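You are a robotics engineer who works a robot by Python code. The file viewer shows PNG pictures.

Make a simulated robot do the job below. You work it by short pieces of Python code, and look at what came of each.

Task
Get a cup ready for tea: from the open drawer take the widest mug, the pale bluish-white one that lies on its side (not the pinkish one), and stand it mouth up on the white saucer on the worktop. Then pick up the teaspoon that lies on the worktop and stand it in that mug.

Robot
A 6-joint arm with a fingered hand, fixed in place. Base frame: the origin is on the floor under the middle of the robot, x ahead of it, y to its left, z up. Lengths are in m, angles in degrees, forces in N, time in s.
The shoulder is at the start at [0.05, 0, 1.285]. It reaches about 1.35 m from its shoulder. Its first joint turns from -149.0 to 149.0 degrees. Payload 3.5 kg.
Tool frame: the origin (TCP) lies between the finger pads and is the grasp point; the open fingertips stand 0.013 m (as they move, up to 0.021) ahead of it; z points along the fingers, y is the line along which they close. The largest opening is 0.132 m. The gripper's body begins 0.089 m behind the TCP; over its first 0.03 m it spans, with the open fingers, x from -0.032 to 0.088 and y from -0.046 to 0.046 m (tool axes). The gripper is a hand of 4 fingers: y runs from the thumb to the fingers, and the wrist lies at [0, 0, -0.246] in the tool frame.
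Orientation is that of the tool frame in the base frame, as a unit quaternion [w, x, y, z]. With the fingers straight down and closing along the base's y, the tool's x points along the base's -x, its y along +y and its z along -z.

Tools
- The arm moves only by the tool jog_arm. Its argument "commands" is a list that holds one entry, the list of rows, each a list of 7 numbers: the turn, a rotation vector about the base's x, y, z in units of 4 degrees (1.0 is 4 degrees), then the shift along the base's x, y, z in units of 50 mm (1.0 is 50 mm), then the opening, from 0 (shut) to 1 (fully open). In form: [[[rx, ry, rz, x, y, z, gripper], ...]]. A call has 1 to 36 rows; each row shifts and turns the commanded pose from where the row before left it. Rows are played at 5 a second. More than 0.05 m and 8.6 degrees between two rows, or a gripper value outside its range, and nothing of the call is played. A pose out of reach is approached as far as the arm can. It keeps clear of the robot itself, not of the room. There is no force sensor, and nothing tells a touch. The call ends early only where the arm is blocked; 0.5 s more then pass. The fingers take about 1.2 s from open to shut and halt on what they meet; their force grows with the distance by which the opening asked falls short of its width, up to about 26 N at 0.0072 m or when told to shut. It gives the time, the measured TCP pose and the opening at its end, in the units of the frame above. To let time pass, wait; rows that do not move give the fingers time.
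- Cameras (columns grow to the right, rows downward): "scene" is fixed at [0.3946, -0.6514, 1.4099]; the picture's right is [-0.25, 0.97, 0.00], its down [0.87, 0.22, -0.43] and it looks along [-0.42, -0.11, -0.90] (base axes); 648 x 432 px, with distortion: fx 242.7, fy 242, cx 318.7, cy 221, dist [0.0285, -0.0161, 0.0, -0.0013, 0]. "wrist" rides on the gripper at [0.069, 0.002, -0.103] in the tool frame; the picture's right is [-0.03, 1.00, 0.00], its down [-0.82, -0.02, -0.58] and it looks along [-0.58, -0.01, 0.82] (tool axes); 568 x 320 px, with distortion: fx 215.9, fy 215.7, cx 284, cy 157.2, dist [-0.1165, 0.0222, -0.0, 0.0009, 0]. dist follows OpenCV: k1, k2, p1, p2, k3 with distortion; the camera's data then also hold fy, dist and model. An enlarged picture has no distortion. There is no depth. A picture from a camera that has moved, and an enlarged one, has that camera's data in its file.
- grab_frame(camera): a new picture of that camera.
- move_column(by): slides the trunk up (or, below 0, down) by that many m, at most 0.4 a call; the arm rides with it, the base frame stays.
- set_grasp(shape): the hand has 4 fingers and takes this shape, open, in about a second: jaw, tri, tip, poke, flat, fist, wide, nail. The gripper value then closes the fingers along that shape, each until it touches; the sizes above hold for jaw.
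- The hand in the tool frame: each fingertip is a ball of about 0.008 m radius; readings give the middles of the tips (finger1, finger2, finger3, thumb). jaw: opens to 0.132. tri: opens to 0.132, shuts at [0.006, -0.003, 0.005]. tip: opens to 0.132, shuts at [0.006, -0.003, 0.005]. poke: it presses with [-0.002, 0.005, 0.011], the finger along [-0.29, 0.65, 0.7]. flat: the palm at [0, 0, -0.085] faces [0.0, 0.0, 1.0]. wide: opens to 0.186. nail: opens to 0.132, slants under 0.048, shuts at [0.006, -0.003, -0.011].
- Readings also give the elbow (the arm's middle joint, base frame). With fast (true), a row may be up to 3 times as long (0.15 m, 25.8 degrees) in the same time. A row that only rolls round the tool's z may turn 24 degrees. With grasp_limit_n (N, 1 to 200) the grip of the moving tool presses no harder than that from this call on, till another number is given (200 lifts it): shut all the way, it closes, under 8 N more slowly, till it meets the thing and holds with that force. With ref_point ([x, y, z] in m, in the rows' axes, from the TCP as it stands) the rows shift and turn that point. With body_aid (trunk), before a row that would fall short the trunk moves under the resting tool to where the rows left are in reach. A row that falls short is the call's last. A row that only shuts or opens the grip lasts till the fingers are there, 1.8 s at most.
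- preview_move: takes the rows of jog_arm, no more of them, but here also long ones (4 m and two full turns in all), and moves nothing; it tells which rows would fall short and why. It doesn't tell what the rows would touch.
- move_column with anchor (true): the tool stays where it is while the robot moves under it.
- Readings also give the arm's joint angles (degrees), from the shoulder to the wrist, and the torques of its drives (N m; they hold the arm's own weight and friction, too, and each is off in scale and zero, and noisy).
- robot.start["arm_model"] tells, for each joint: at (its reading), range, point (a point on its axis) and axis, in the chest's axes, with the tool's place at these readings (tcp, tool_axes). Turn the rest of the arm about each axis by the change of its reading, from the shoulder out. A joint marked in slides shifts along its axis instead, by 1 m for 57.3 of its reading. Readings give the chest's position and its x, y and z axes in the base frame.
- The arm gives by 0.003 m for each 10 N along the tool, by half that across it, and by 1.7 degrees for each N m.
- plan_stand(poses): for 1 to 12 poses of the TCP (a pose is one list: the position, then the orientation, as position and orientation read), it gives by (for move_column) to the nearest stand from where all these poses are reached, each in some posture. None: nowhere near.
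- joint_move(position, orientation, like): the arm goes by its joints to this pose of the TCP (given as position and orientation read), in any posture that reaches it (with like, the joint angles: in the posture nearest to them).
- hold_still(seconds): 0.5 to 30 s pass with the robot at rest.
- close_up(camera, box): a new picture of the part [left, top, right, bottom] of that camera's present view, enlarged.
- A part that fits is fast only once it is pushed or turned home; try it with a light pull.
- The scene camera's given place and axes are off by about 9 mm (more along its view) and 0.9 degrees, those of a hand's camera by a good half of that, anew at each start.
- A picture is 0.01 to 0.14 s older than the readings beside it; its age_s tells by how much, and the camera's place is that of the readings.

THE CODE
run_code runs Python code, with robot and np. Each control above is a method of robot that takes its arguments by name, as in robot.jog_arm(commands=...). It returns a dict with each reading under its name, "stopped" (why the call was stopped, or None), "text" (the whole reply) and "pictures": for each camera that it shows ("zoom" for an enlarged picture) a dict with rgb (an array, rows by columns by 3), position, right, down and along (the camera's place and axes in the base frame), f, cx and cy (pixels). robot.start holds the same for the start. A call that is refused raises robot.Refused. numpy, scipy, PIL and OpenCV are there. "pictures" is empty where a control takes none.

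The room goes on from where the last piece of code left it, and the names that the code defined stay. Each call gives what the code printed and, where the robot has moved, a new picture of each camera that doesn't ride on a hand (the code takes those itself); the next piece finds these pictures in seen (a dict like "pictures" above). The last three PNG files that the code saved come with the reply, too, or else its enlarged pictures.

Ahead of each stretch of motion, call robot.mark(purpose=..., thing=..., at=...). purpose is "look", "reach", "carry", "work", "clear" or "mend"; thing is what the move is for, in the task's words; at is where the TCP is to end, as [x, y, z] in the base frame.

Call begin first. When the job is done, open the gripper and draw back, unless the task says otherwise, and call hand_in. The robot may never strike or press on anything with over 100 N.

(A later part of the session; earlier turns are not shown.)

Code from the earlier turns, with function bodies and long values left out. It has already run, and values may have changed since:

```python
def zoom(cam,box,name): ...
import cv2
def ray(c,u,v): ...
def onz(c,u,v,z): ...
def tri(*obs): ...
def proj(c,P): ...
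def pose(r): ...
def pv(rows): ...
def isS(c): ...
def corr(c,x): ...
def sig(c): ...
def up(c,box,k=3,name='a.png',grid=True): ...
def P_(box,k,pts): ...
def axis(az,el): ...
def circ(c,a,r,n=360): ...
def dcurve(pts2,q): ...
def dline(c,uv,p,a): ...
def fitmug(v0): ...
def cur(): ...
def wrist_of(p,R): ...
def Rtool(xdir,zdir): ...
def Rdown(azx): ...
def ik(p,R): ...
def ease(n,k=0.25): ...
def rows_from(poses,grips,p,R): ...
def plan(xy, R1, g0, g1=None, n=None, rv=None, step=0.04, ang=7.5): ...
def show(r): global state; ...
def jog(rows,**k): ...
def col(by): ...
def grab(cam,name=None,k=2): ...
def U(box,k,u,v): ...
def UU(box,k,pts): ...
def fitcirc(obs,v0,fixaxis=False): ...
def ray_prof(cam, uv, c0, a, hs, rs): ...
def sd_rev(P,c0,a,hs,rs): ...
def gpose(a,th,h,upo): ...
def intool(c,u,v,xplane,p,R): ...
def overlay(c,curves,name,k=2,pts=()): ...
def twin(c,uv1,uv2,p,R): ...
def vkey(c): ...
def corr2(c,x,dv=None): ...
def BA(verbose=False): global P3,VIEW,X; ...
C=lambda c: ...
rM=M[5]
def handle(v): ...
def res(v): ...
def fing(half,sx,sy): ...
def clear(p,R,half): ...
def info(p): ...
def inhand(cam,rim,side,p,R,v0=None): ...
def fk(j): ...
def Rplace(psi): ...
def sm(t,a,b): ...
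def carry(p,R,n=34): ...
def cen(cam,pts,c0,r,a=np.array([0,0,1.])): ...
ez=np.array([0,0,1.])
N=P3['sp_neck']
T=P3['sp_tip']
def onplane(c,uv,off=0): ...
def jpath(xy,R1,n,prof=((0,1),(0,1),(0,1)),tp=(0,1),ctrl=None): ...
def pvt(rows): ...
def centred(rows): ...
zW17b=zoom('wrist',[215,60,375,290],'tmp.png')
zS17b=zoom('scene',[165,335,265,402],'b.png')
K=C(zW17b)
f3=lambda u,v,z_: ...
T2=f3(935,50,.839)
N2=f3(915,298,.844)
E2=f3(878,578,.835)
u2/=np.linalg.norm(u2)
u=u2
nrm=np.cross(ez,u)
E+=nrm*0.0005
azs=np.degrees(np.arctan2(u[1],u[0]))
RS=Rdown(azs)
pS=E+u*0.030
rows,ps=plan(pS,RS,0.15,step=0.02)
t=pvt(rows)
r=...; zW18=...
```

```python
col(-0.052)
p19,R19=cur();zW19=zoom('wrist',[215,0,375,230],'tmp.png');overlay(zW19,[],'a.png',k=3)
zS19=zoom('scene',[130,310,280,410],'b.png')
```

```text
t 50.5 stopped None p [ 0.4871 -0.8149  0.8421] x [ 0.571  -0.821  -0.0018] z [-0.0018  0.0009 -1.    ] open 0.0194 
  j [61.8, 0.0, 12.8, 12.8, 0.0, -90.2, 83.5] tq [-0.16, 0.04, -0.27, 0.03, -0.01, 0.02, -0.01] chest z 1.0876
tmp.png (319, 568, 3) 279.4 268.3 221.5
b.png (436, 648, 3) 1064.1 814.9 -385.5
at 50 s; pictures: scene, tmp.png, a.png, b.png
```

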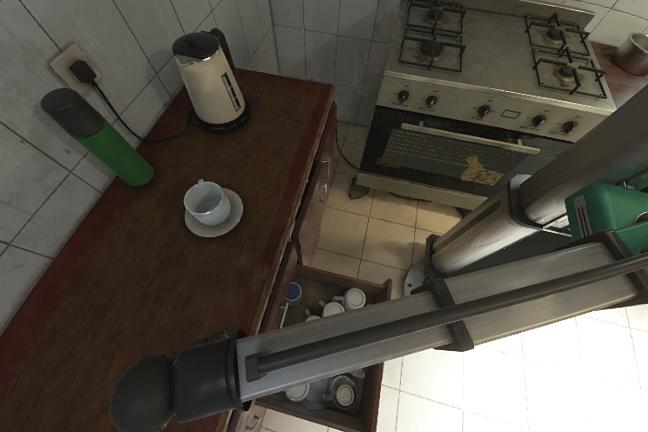

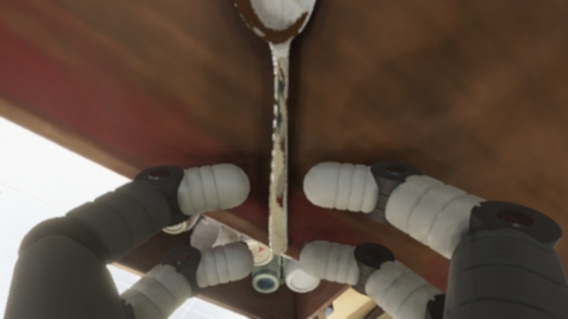

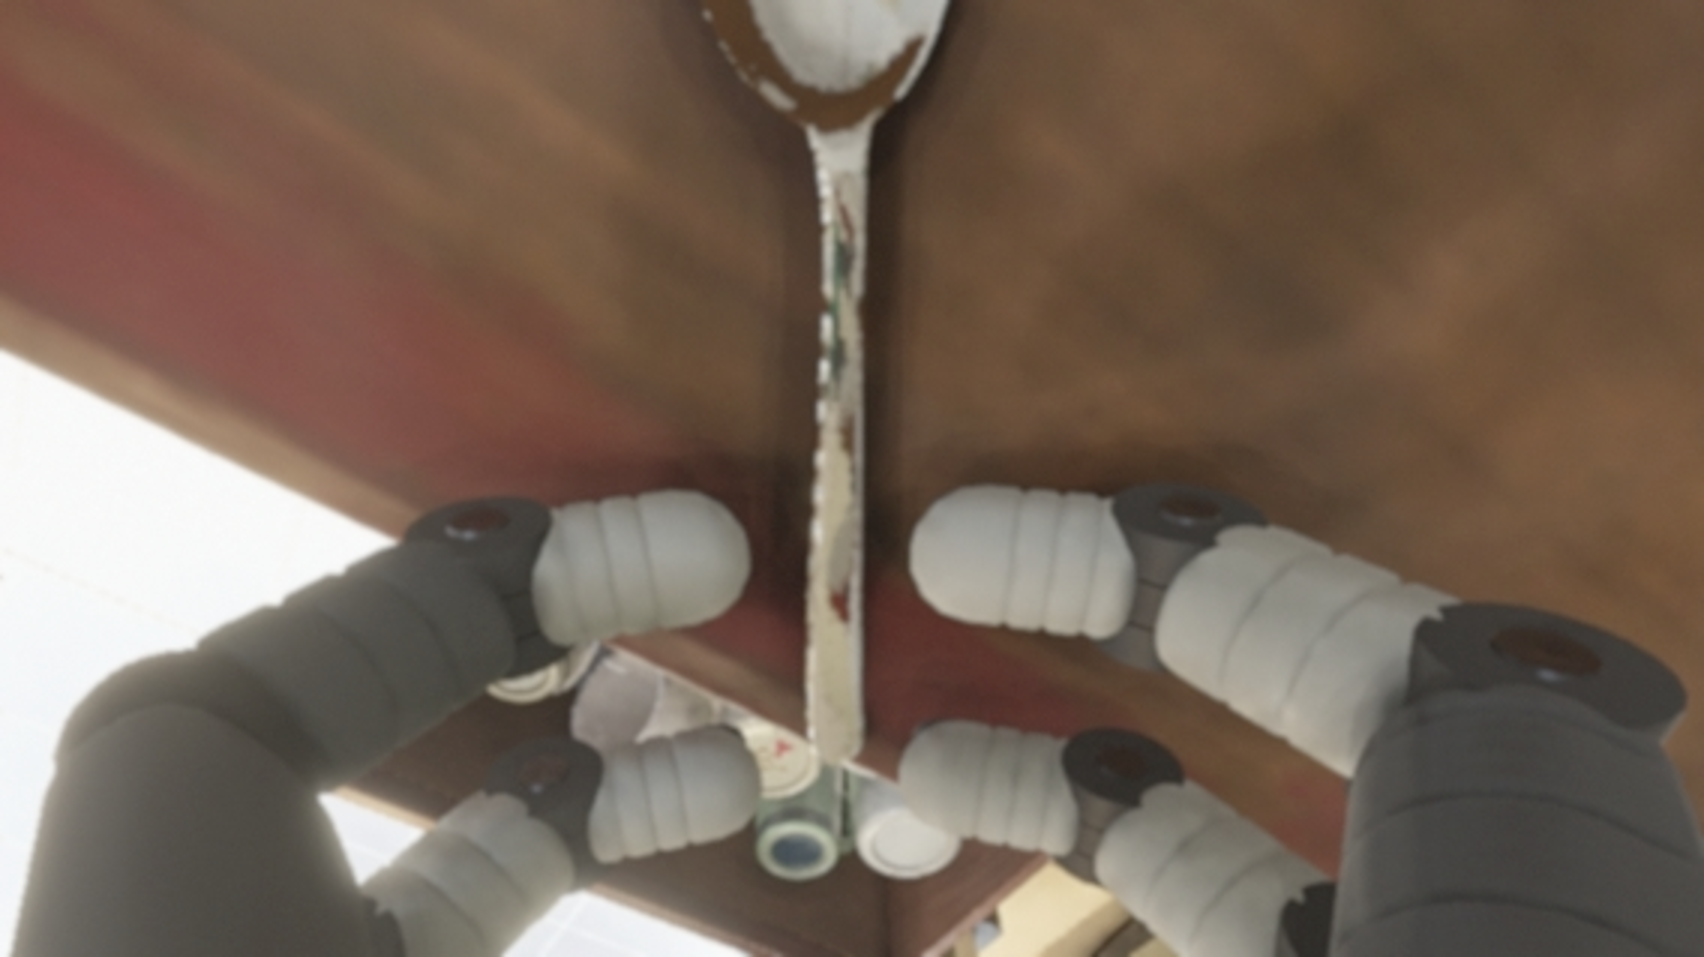

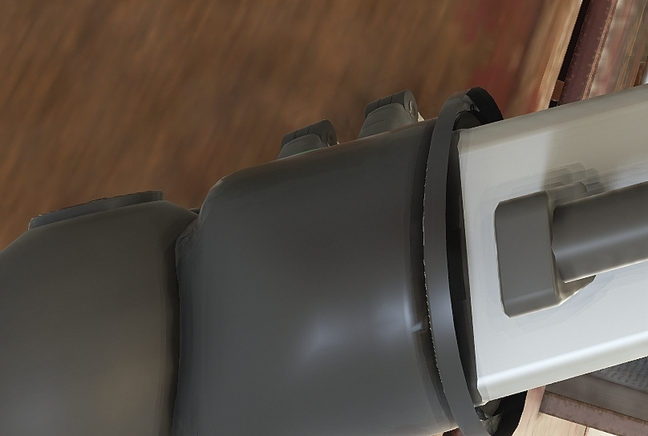

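```python
print('end',tri((C(zW18),*U((0,0),3,828,610)),(C(zW19),*U((0,0),3,835,762)),(C(zW17b),*U((0,0),3,878,578))))
print('neck',tri((C(zW18),*U((0,0),3,832,110)),(C(zW19),*U((0,0),3,840,130)),(C(zW17b),*U((0,0),3,915,290))))
def ortho(c,z_,x0,x1,y0,y1,res=.0007):
    xs,ys=np.meshgrid(np.arange(x0,x1,res),np.arange(y0,y1,res));q=proj(C(c),np.stack([xs.ravel(),ys.ravel(),np.full(xs.size,z_)],1)).astype('float32')
    g=cv2.remap(c['rgb'].astype('float32'),q[:,0].reshape(xs.shape),q[:,1].reshape(xs.shape),cv2.INTER_LINEAR);g=np.log(g+5);g=cv2.GaussianBlur(g,(0,0),1.5)-cv2.GaussianBlur(g,(0,0),8)
    return (g-g.mean()).ravel()/g.std()
for box in[(0.53,0.575,-0.85,-0.80),(0.42,0.47,-0.91,-0.865)]:
    zs=np.arange(.82,.842,.001);sc=[float(ortho(zW18,z_,*box)@ortho(zW19,z_,*box))/len(ortho(zW18,z_,*box)) for z_ in zs];print(zs[np.argmax(sc)],max(sc))
```

```text
end (array([ 0.4678, -0.7892,  0.833 ]), [0.0006, 0.0001, 0.0006])
neck (array([ 0.5222, -0.8685,  0.8442]), [0.0011, 0.0003, 0.0008])
0.842 0.19205000570357017
0.825 0.4590567825186966
at 50 s; pictures: none, as the robot has not moved
```

```python
r=col(-0.0135);print(r['fingertips'])
zW20=zoom('wrist',[215,70,375,230],'tmp.png');overlay(zW20,[],'a.png',k=2)
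```

```text
t 51.2 stopped None p [ 0.4885 -0.8137  0.8283] x [ 0.571  -0.821  -0.0027] z [-0.0008  0.0027 -1.    ] open 0.0194 
  j [61.8, 0.0, 12.8, 12.8, 0.0, -90.2, 83.5] tq [0.08, 0.02, -0.12, -0.14, 0.02, 0.02, -0.01] chest z 1.0755
[[0.0179, 0.0183, -0.0106], [-0.0182, 0.0182, -0.0114], [-0.0179, -0.0181, -0.0111], [0.0177, -0.018, -0.0112]]
tmp.png (319, 568, 3) 414.5 261.6 174.4
at 51 s; pictures: scene, tmp.png, a.png
```

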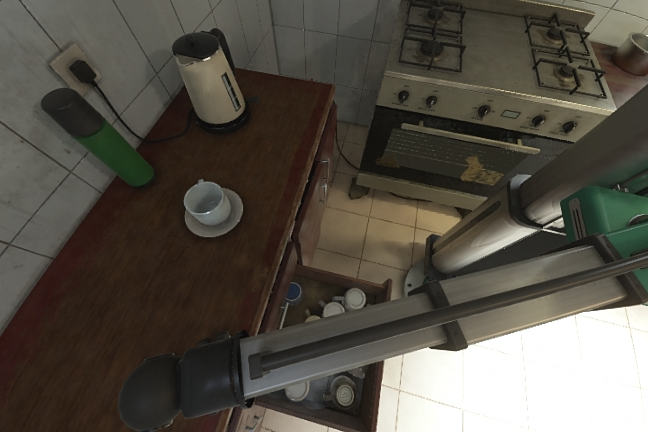

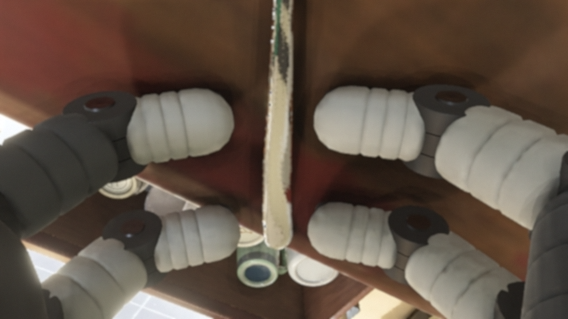

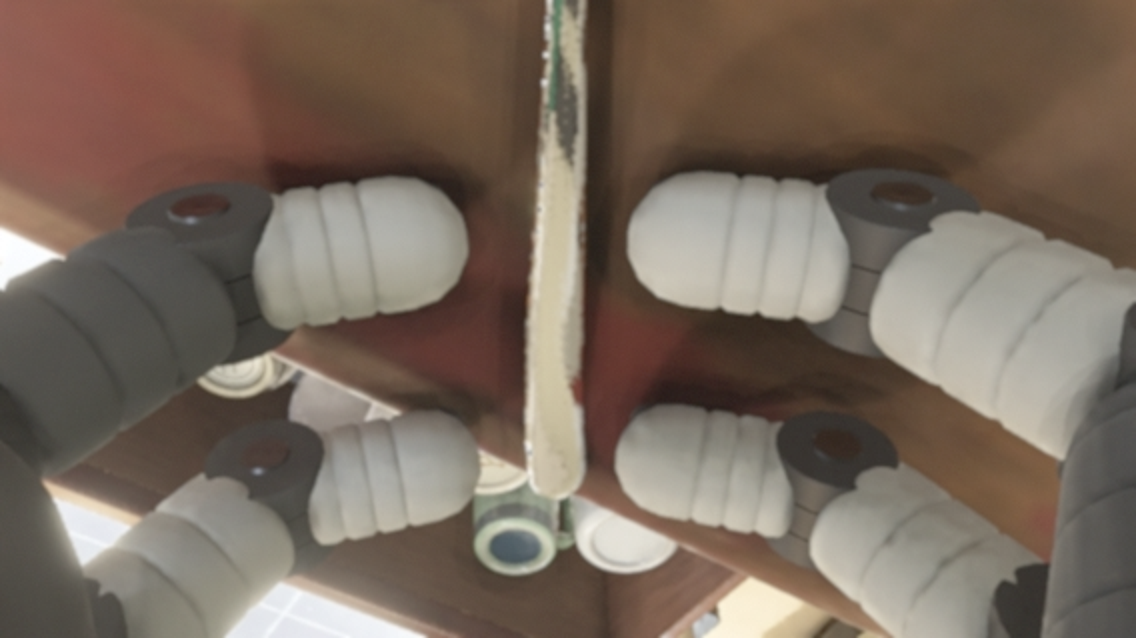

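```python
r=col(-0.0025);print(r['fingertips'])
zW21=zoom('wrist',[215,70,375,230],'tmp.png');overlay(zW21,[],'a.png',k=2)
```

```text
t 51.8 stopped None p [ 0.4874 -0.8137  0.8268] x [ 0.571  -0.821  -0.0027] z [-0.0008  0.0027 -1.    ] open 0.0194 
  j [61.8, 0.0, 12.8, 12.8, 0.0, -90.2, 83.5] tq [0.12, 0.05, -0.11, -0.04, 0.0, 0.04, -0.01] chest z 1.0739
[[0.0179, 0.0183, -0.0106], [-0.0182, 0.0182, -0.0114], [-0.0179, -0.0181, -0.0111], [0.0177, -0.018, -0.0112]]
tmp.png (319, 568, 3) 414.5 261.6 174.4
at 52 s; pictures: scene, tmp.png, a.png
```

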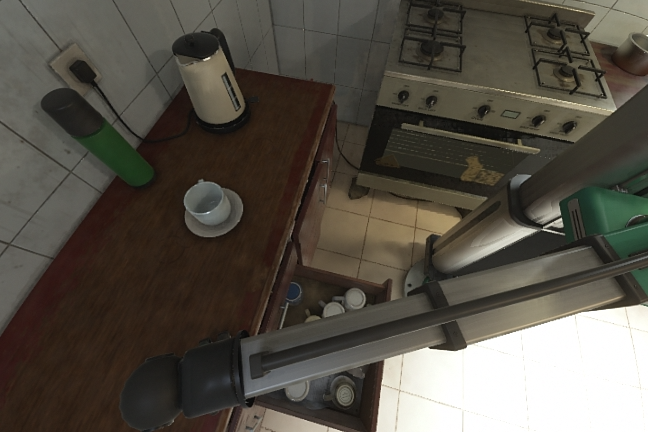

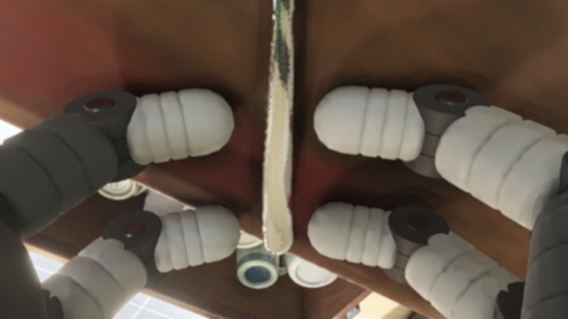

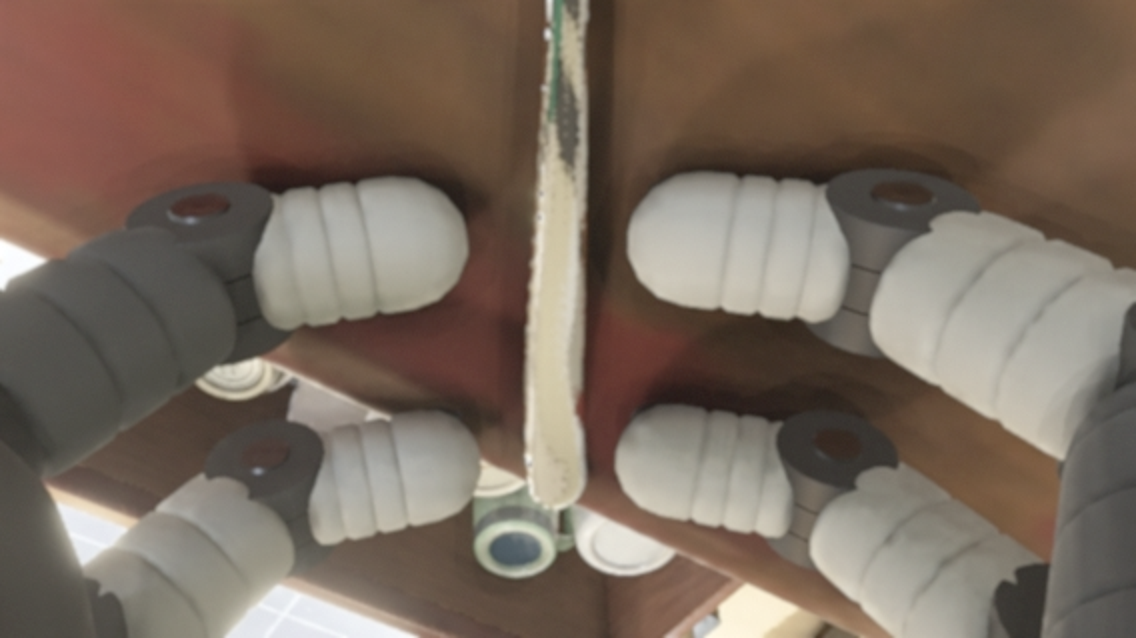

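```python
r=col(-0.0022);print(r['fingertips'])
zW22=zoom('wrist',[215,70,375,230],'tmp.png');overlay(zW22,[],'a.png',k=2)
```

```text
t 52.6 stopped None p [ 0.4879 -0.8139  0.8265] x [ 0.571  -0.821  -0.0009] z [ 0.0009  0.0018 -1.    ] open 0.021 
  j [61.8, 0.0, 12.8, 12.8, 0.1, -90.2, 83.5] tq [0.19, 0.01, -0.95, -1.33, -0.03, -0.38, 0.01] chest z 1.0727
[[0.0185, 0.0179, -0.0123], [-0.0178, 0.0179, -0.0116], [-0.0179, -0.0181, -0.0111], [0.0175, -0.0185, -0.0122]]
tmp.png (319, 568, 3) 414.5 261.6 174.4
at 53 s; pictures: scene, tmp.png, a.png
```

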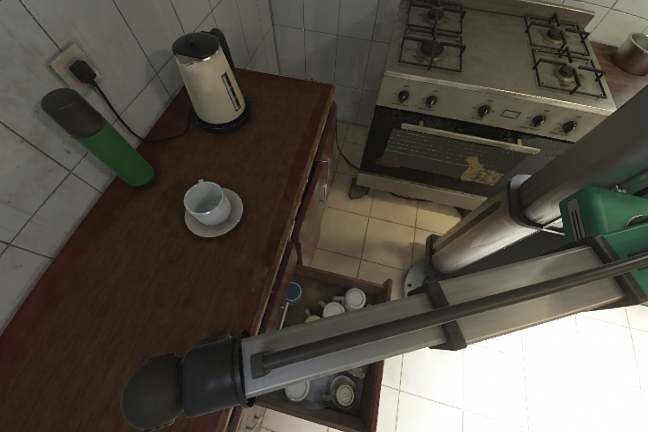

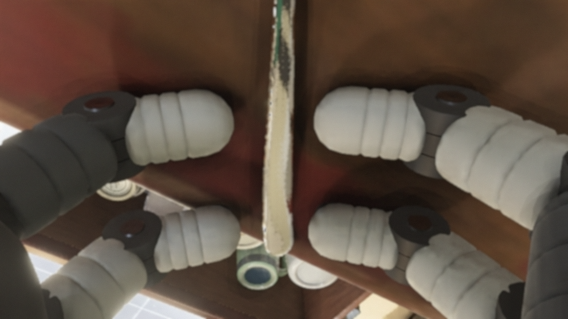

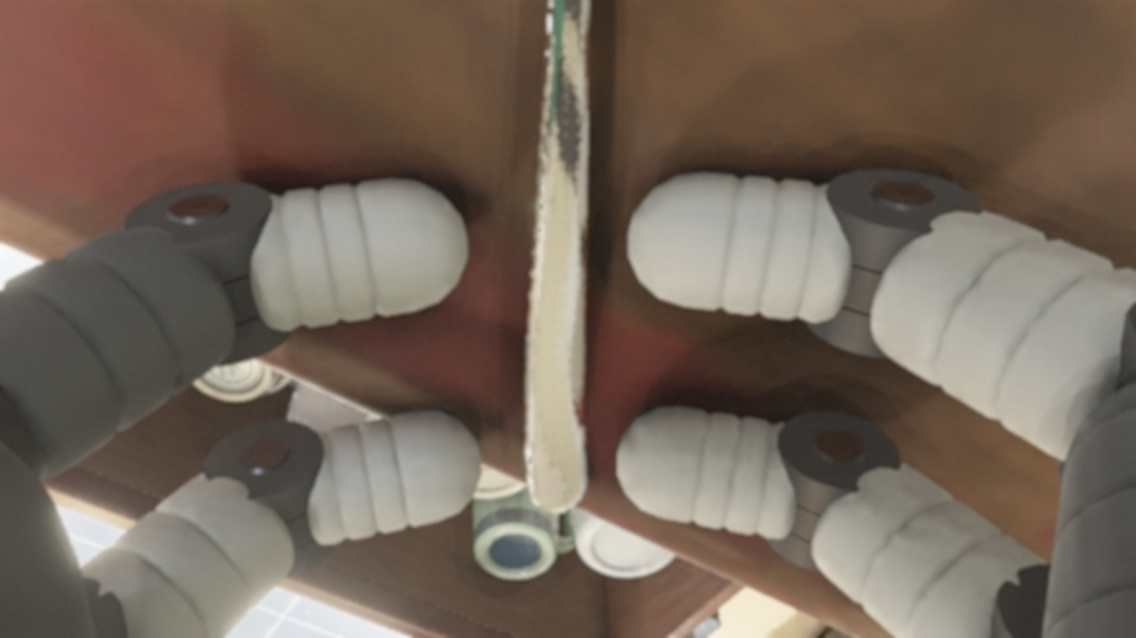

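```python
r=jog([[0,0,0,0,0,0,0.0]],grasp_limit_n=5);print(r['fingertips'])
zW23=zoom('wrist',[215,0,375,230],'tmp.png');overlay(zW23,[],'a.png',k=3)
```

```text
t 53.3 stopped None p [ 0.4889 -0.8143  0.8268] x [ 0.571  -0.821  -0.0009] z [ 0.0009  0.0018 -1.    ] open 0.0119 
  j [61.8, 0.0, 12.8, 12.8, 0.1, -90.2, 83.5] tq [0.27, 0.04, -0.46, -0.59, -0.07, -0.04, -0.02] chest z 1.0727
[[0.0181, 0.0126, -0.0105], [-0.0176, 0.0132, -0.0109], [-0.018, -0.0119, -0.0106], [0.0184, -0.0118, -0.0104]]
tmp.png (319, 568, 3) 279.4 268.3 221.5
at 53 s; pictures: scene, tmp.png, a.png
```

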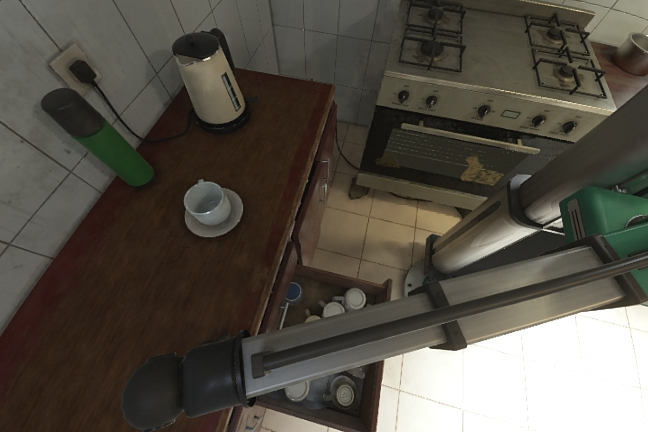

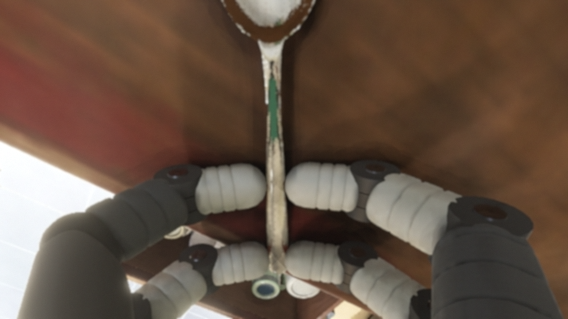

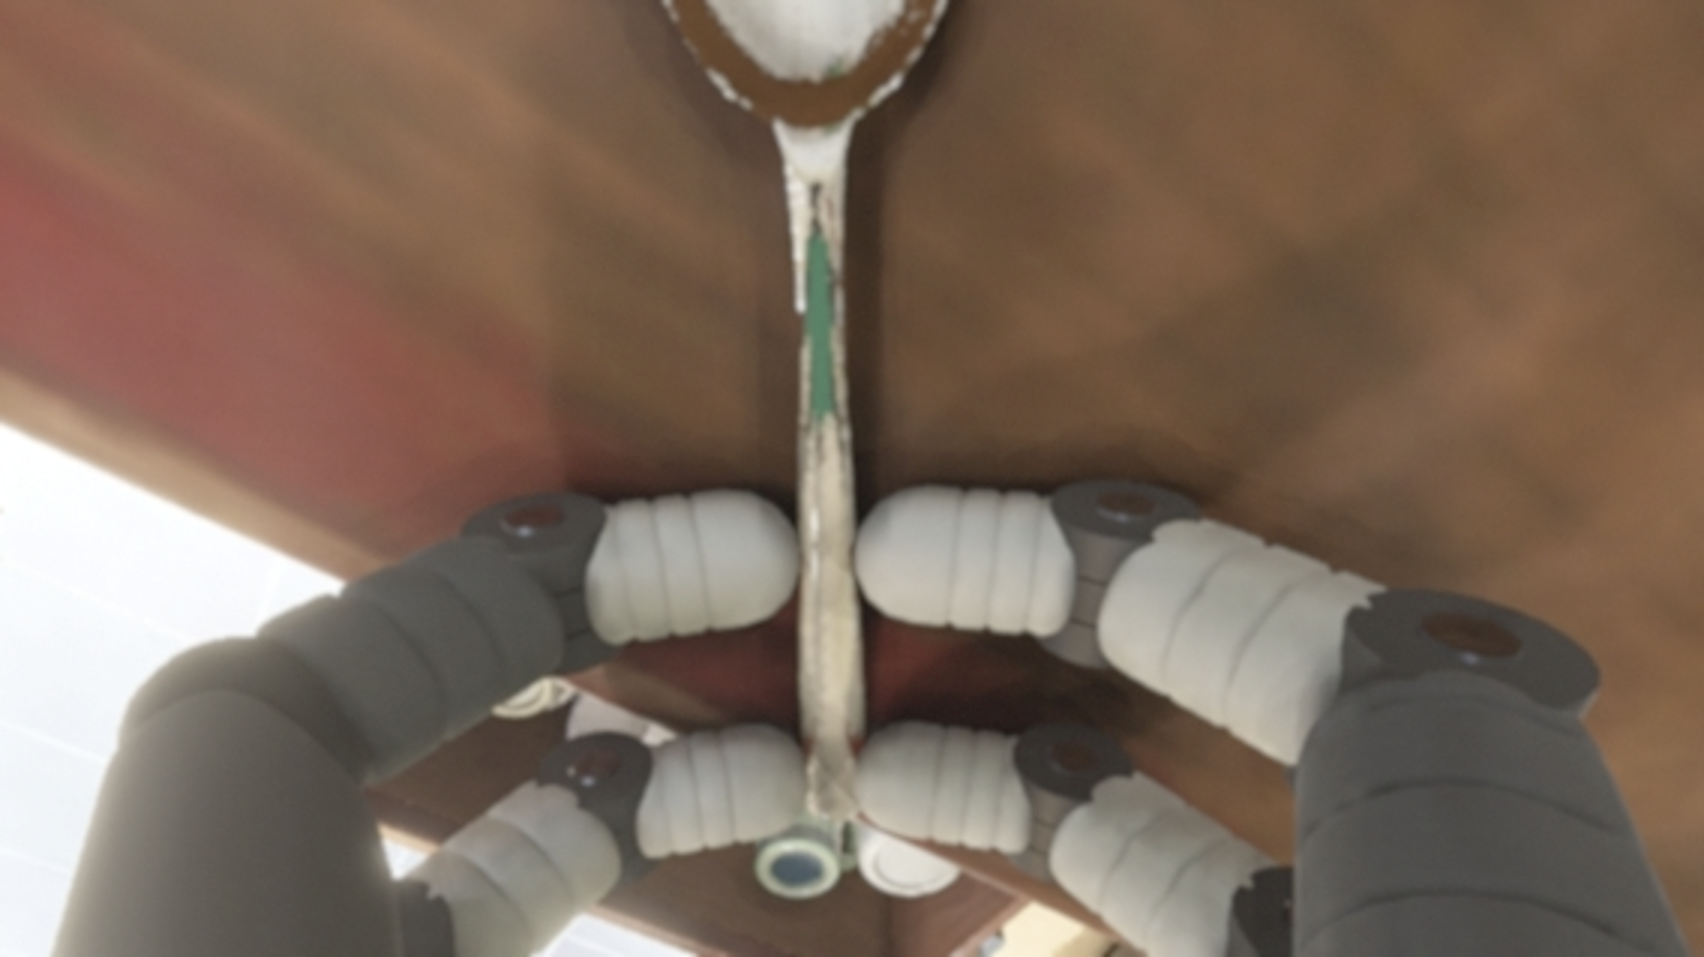

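```python
robot.mark(purpose='carry',thing='teaspoon',at=[0.488,-0.814,0.97])
r=col(0.02);print(r['fingertips'])
zW24=zoom('wrist',[215,0,375,230],'tmp.png');overlay(zW24,[],'a.png',k=3)
```

```text
t 54.4 stopped None p [ 0.487  -0.8145  0.845 ] x [ 0.5695 -0.822  -0.0027] z [-0.0008  0.0027 -1.    ] open 0.0048 
  j [61.8, 0.0, 12.8, 12.8, 0.0, -90.2, 83.5] tq [0.03, 0.04, 0.01, 0.09, 0.02, 0.03, -0.01] chest z 1.0899
[[0.0182, 0.0093, -0.0128], [-0.0177, 0.0095, -0.0119], [-0.0181, -0.0099, -0.0112], [0.0184, -0.0093, -0.0126]]
tmp.png (319, 568, 3) 279.4 268.3 221.5
at 54 s; pictures: scene, tmp.png, a.png
```

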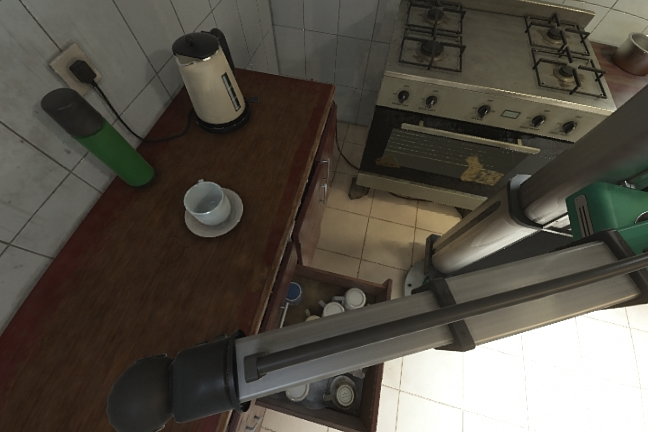

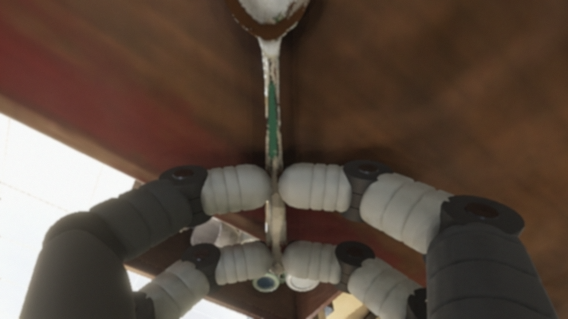

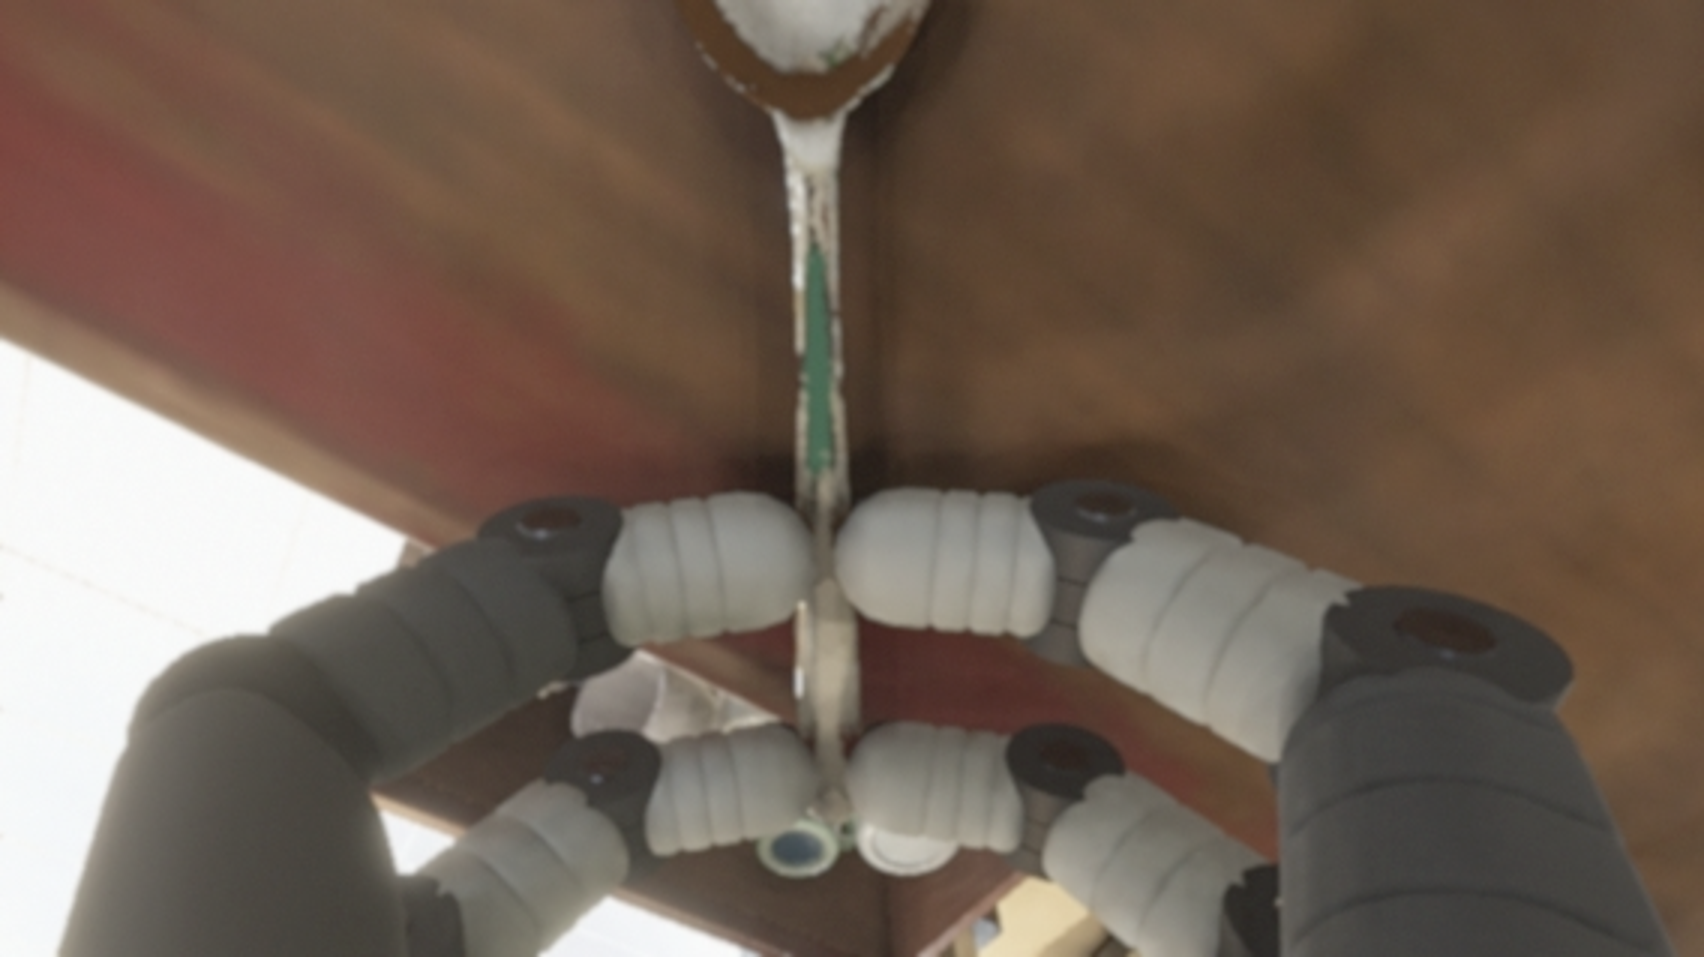

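```python
r=col(0.075);print(r['fingertips'])
zW25=zoom('wrist',[215,0,375,230],'tmp.png');overlay(zW25,[],'a.png',k=3)
zSm=zoom('scene',[160,165,280,245],'b.png')
p25,R25=cur()
for nm,uv in[('neck',(812,118)),('end',(832,820))]:
    o,d=ray(corr(zW25,X),*U((0,0),3,*uv));print(nm,R25.inv().apply(o-p25),R25.inv().apply(d))
```

```text
t 55.8 stopped None p [ 0.4883 -0.8156  0.9182] x [ 0.571  -0.821  -0.0027] z [-0.0008  0.0027 -1.    ] open 0.0044 
  j [61.8, 0.0, 12.8, 12.8, 0.0, -90.2, 83.5] tq [0.15, 0.05, -0.3, -0.26, 0.01, 0.02, -0.02] chest z 1.1662
[[0.0182, 0.0083, -0.0124], [-0.0177, 0.0095, -0.0119], [-0.0181, -0.0099, -0.0112], [0.0181, -0.0103, -0.0119]]
tmp.png (319, 568, 3) 279.4 268.3 221.5
b.png (436, 648, 3) 1322.9 856.4 305.2
neck [ 0.0673 -0.0004 -0.1047] [-0.0397  0.0066  0.9992]
end [ 0.0673 -0.0004 -0.1047] [-0.7179  0.0149  0.696 ]
at 56 s; pictures: scene, tmp.png, a.png, b.png
```

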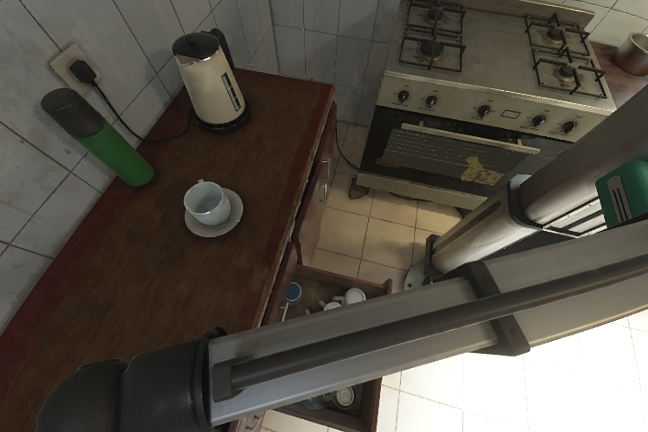

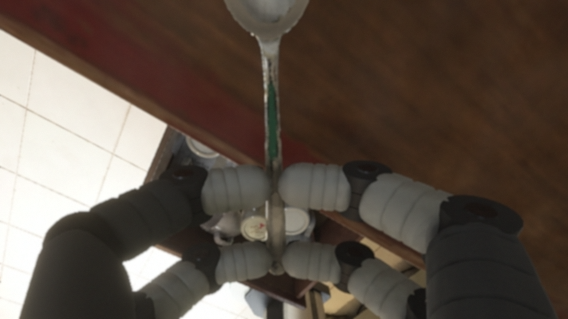

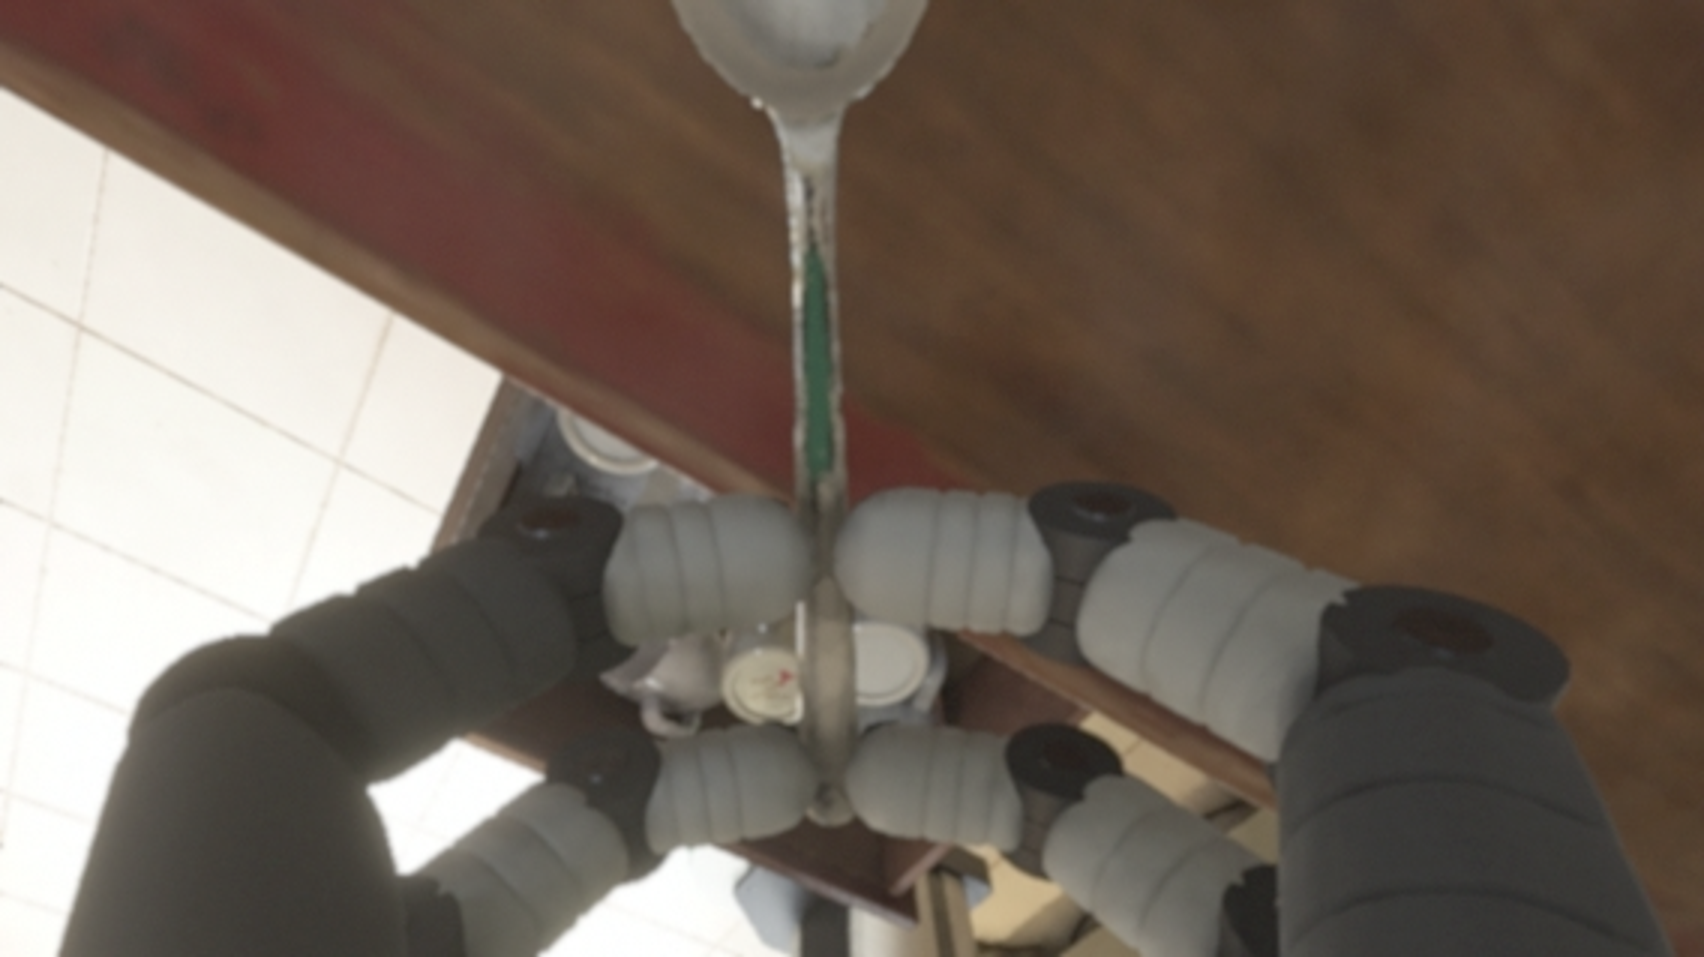

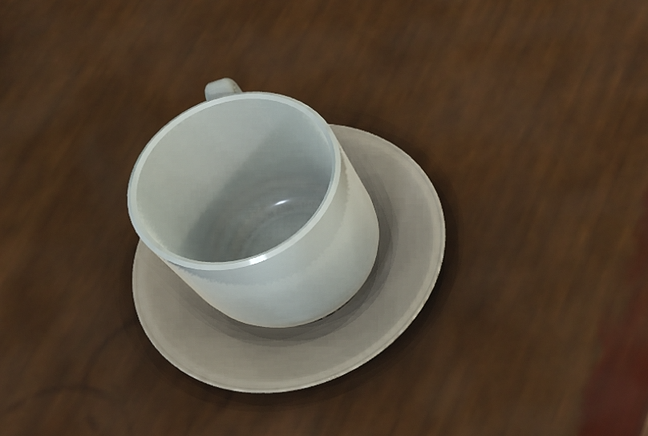

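```python
rimSm=[(127,190),(140,148),(185,107),(250,91),(305,103),(339,150),(330,200),(280,252),(215,270),(150,245)]
mc=cen(zSm,rimSm,np.array([0.16,-0.989,0.921]),rM);MC=onz(C(zSm),mc[1],mc[2],0.921);print('mug rim centre',MC)
def Rins(azd,beta):
    d=np.array([np.cos(np.radians(azd)),np.sin(np.radians(azd)),0]);b=np.radians(beta)
    return Rtool(d*np.sin(b)-ez*np.cos(b),-d*np.cos(b)-ez*np.sin(b)),d
for azd in(-10,0,10,20,30):
    RI,dI=Rins(azd,26);pI=np.r_[(MC-dI*0.054)[:2],0.947];print(azd,pI,ik(pI,RI))
RI,dI=Rins(5,26);pI=np.r_[(MC-dI*0.054)[:2],0.947]
SP=np.array([[-.032,0,-.007],[0,0,-.005],[.028,0,-.005],[.063,0,-.007],[.09,0,.008],[.113,0,.001]])
n=26;ps=jpath(pI,RI,n,prof=((0,.85),(0,.9),(0,.9)));rows=rows_from(ps,[0]*n,*cur())
for (q,Q),rw in list(zip(ps,rows))[1::2]:
    S_=q+Q.apply(SP);print(q,ik(q,Q)[:5],'tip',S_[-1],'low %.3f'%S_[:,2].min(),'row %.1f deg %.3f'%(np.linalg.norm(rw[:3])*4,np.linalg.norm(rw[3:6])*.05))
rowsC=centred(rows)
```

```text
cen [ 0.1615 -0.9866  0.9241] 1.16
mug rim centre [ 0.1601 -0.9887  0.921 ]
-10 [ 0.107  -0.9793  0.947 ] [  74.954    1.054  -61.704 -112.365   11.577    1.055]
0 [ 0.1061 -0.9887  0.947 ] [  74.396    1.026  -63.142 -103.991    6.98     1.055]
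10 [ 0.107 -0.998  0.947] [ 74.088   0.998 -63.879 -95.312   2.599   1.055]
20 [ 0.1094 -1.0071  0.947 ] [ 74.06    0.969 -63.943 -86.351  -1.782   1.055]
30 [ 0.1134 -1.0157  0.947 ] [ 74.34    0.94  -63.278 -77.137  -6.394   1.055]
[ 0.4819 -0.8186  0.9178] [ 61.879   0.926  -1.439 -90.356  81.726] tip [ 0.5489 -0.9096  0.9157] low 0.909 row 1.6 deg 0.005
[ 0.464  -0.8269  0.9189] [ 62.03    0.928  -5.468 -90.899  77.247] tip [ 0.5373 -0.9127  0.9138] low 0.908 row 3.4 deg 0.011
[ 0.4367 -0.8396  0.9227] [ 62.308   0.93  -11.493 -91.717  70.501] tip [ 0.5181 -0.9171  0.9111] low 0.906 row 4.7 deg 0.016
[ 0.4021 -0.8557  0.9313] [ 62.762   0.933 -18.946 -92.739  62.078] tip [ 0.4905 -0.9223  0.9087] low 0.906 row 5.6 deg 0.021
[ 0.3623 -0.8743  0.9456] [ 63.459   0.938 -27.262 -93.892  52.565] tip [ 0.4539 -0.9285  0.9078] low 0.908 row 6.0 deg 0.024
[ 0.3193 -0.8942  0.9652] [ 64.463   0.944 -35.875 -95.107  42.552] tip [ 0.4088 -0.9357  0.9101] low 0.910 row 6.1 deg 0.026
[ 0.2753 -0.9147  0.9886] [ 65.799   0.953 -44.219 -96.31   32.628] tip [ 0.3574 -0.9441  0.9167] low 0.917 row 5.7 deg 0.027
[ 0.2324 -0.9347  1.0127] [ 67.423   0.964 -51.729 -97.432  23.38 ] tip [ 0.3038 -0.953   0.9271] low 0.927 row 5.1 deg 0.026
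[ 0.1926 -0.9532  1.0343] [ 69.216   0.977 -57.838 -98.4    15.398] tip [ 0.253  -0.9619  0.9392] low 0.939 row 4.2 deg 0.024
[ 0.158  -0.9693  1.0498] [ 71.009   0.99  -61.981 -99.143   9.27 ] tip [ 0.2101 -0.9702  0.9495] low 0.949 row 2.9 deg 0.019
[ 0.1307 -0.982   1.056 ] [ 72.63    1.002 -63.591 -99.59    5.586] tip [ 0.1792 -0.9781  0.954 ] low 0.954 row 1.4 deg 0.014
[ 0.1128 -0.9904  1.056 ] [ 73.794   1.01  -63.595 -99.688   4.776] tip [ 0.1612 -0.9858  0.954 ] low 0.954 row 0.5 deg 0.008
[ 0.1063 -0.9934  1.056 ] [ 74.209   1.012 -63.595 -99.688   4.776] tip [ 0.1548 -0.9891  0.954 ] low 0.954 row 0.1 deg 0.002
[[0 0 0 0 0 0 0]
 [0 0 0 0 0 0 0]
 [0 1 1 1 1 1 0]
 [1 1 1 1 1 0 0]
 [1 1 1 1 1 0 0]
 [1 1 1 1 1 0 0]
 [0 0 1 1 1 1 1]]
offsets 0.001 -0.0004000000000000001 every row is in reach
at 56 s; pictures: scene
```

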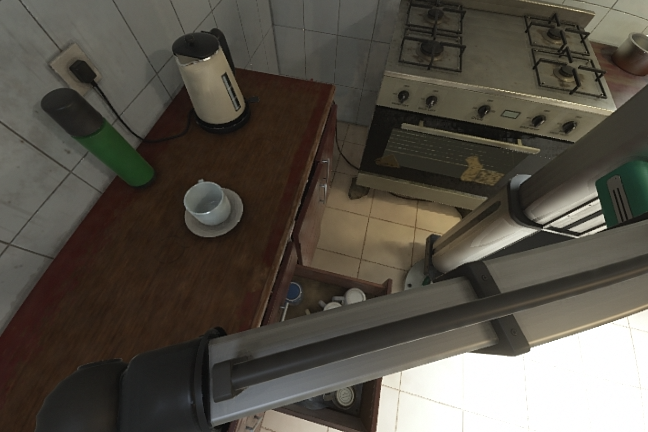

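```python
robot.mark(purpose='carry',thing='teaspoon',at=[float(v) for v in pI])
r=jog(rowsC);print(r['fingertips'],[l for l in r['text'].split('\n') if 'reach' in l])
p26,R26=cur();W26=grab('wrist','a.png');zS26=zoom('scene',[120,130,300,250],'tmp.png');zW26=zoom('wrist',[215,0,375,230],'tmp2.png')
overlay(zS26,[(p26+R26.apply(SP),'red'),(circ(MC,ez,rM),'red')],'b.png');overlay(zW26,[(circ(MC,ez,rM),'red')],'c.png',k=2)
```

```text
t 61.4 stopped None p [ 0.1066 -0.9931  1.0584] x [ 0.4343  0.0316 -0.9002] z [-0.8966 -0.0811 -0.4354] open 0.0042 
  j [74.1, 0.0, 15.2, 15.2, -63.8, -99.6, 5.1] tq [-0.41, 0.04, -0.24, -0.22, -0.95, -0.03, -0.02] chest z 1.1647
[[0.0182, 0.0083, -0.0124], [-0.0177, 0.0095, -0.0119], [-0.0181, -0.0099, -0.0112], [0.0181, -0.0103, -0.0119]] []
tmp.png (436, 648, 3) 882.9 713.7 330.6
tmp2.png (319, 568, 3) 279.4 268.3 221.5
at 61 s; pictures: scene, tmp2.png, b.png, c.png
```

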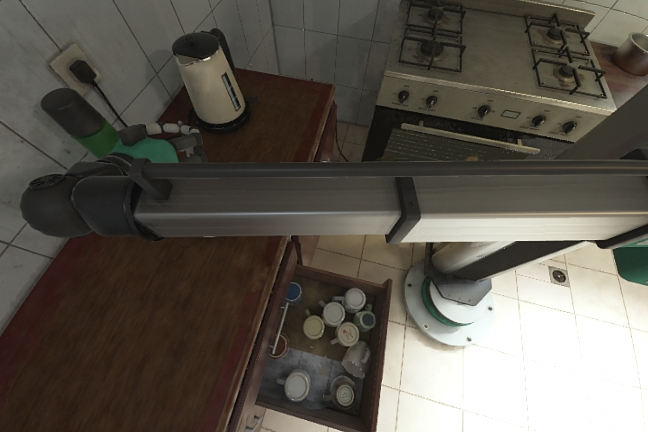

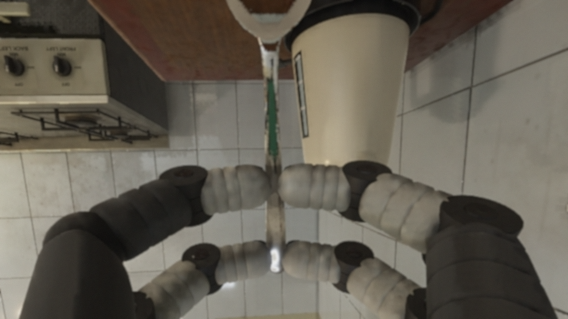

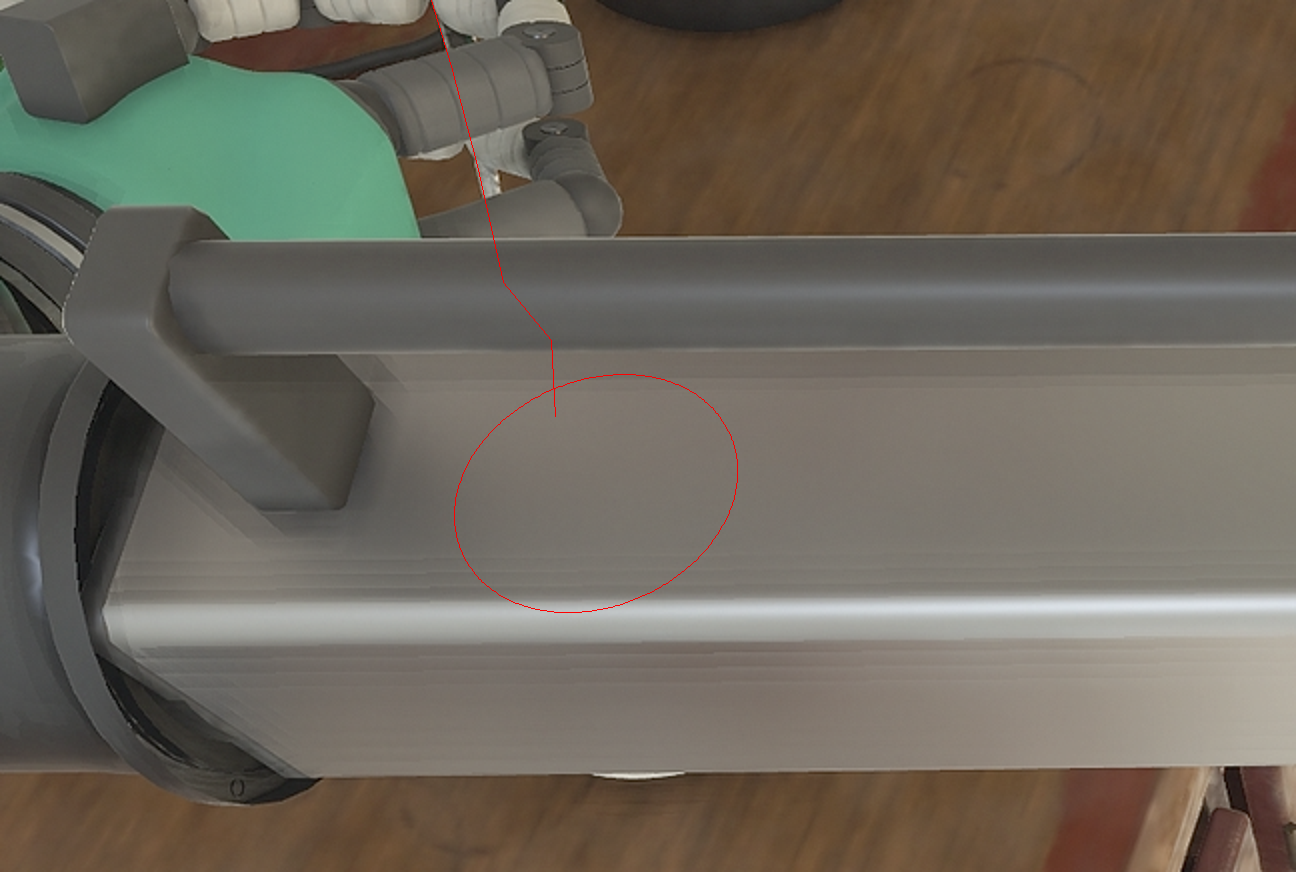

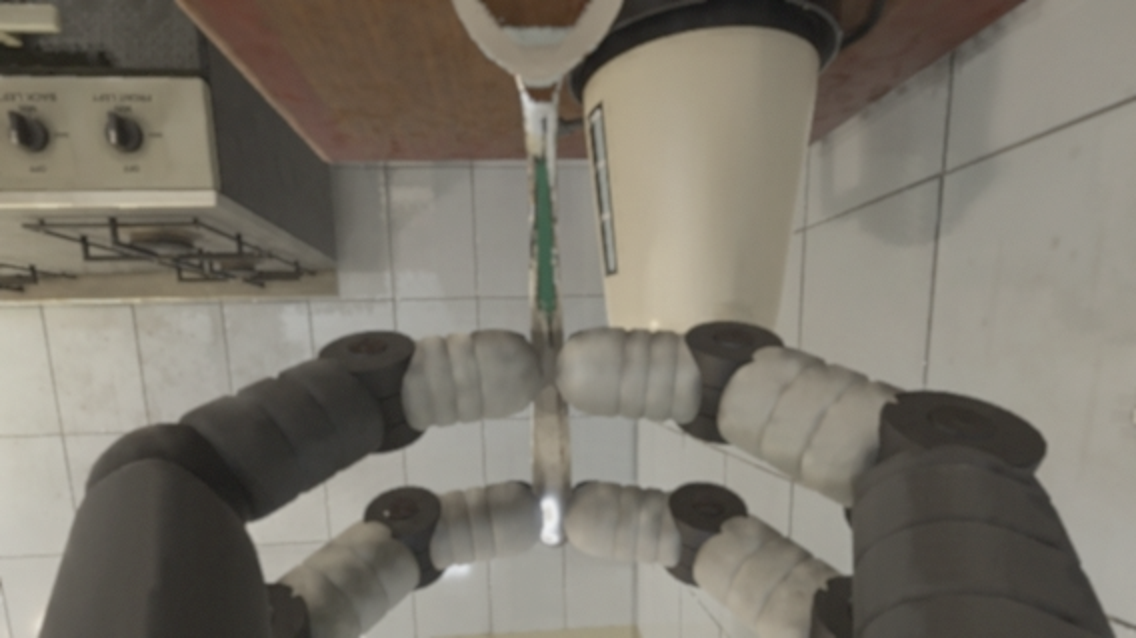

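```python
q=(proj(C(zS26),circ(P3['sau'],ez,.075))+.5)*2;i=np.argmax(q[:,1]);print('saucer low edge expected',q[i],'seen (640,779)')
if abs(q[i][1]-779)<10 and abs(q[i][0]-640)<25:
    col(-0.09)
    p27,R27=cur();print(p27+R27.apply(SP))
    zS27=zoom('scene',[140,150,280,245],'tmp.png');zW27=zoom('wrist',[130,0,440,200],'tmp2.png')
    overlay(zS27,[(p27+R27.apply(SP),'red'),(circ(MC,ez,rM),'red')],'b.png');overlay(zW27,[(circ(MC,ez,rM),'red')],'c.png',k=2)
```

```text
saucer low edge expected [633.9578 781.163 ] seen (640,779)
t 63.0 stopped None p [ 0.1069 -0.9925  0.9677] x [ 0.4347  0.034  -0.8999] z [-0.8959 -0.085  -0.436 ] open 0.0043 
  j [74.1, 0.0, 15.2, 15.2, -63.8, -99.5, 5.1] tq [-0.11, 0.07, 0.08, 0.1, -0.87, -0.06, -0.01] chest z 1.0751
[[ 0.0993 -0.993   0.9995]
 [ 0.1114 -0.9921  0.9699]
 [ 0.1236 -0.9911  0.9447]
 [ 0.1406 -0.9898  0.9141]
 [ 0.1389 -0.9901  0.8832]
 [ 0.1551 -0.9887  0.8656]]
tmp.png (436, 648, 3) 1114.4 817.2 325.9
tmp2.png (319, 568, 3) 307.3 283.1 253.7
at 63 s; pictures: scene, tmp2.png, b.png, c.png
```

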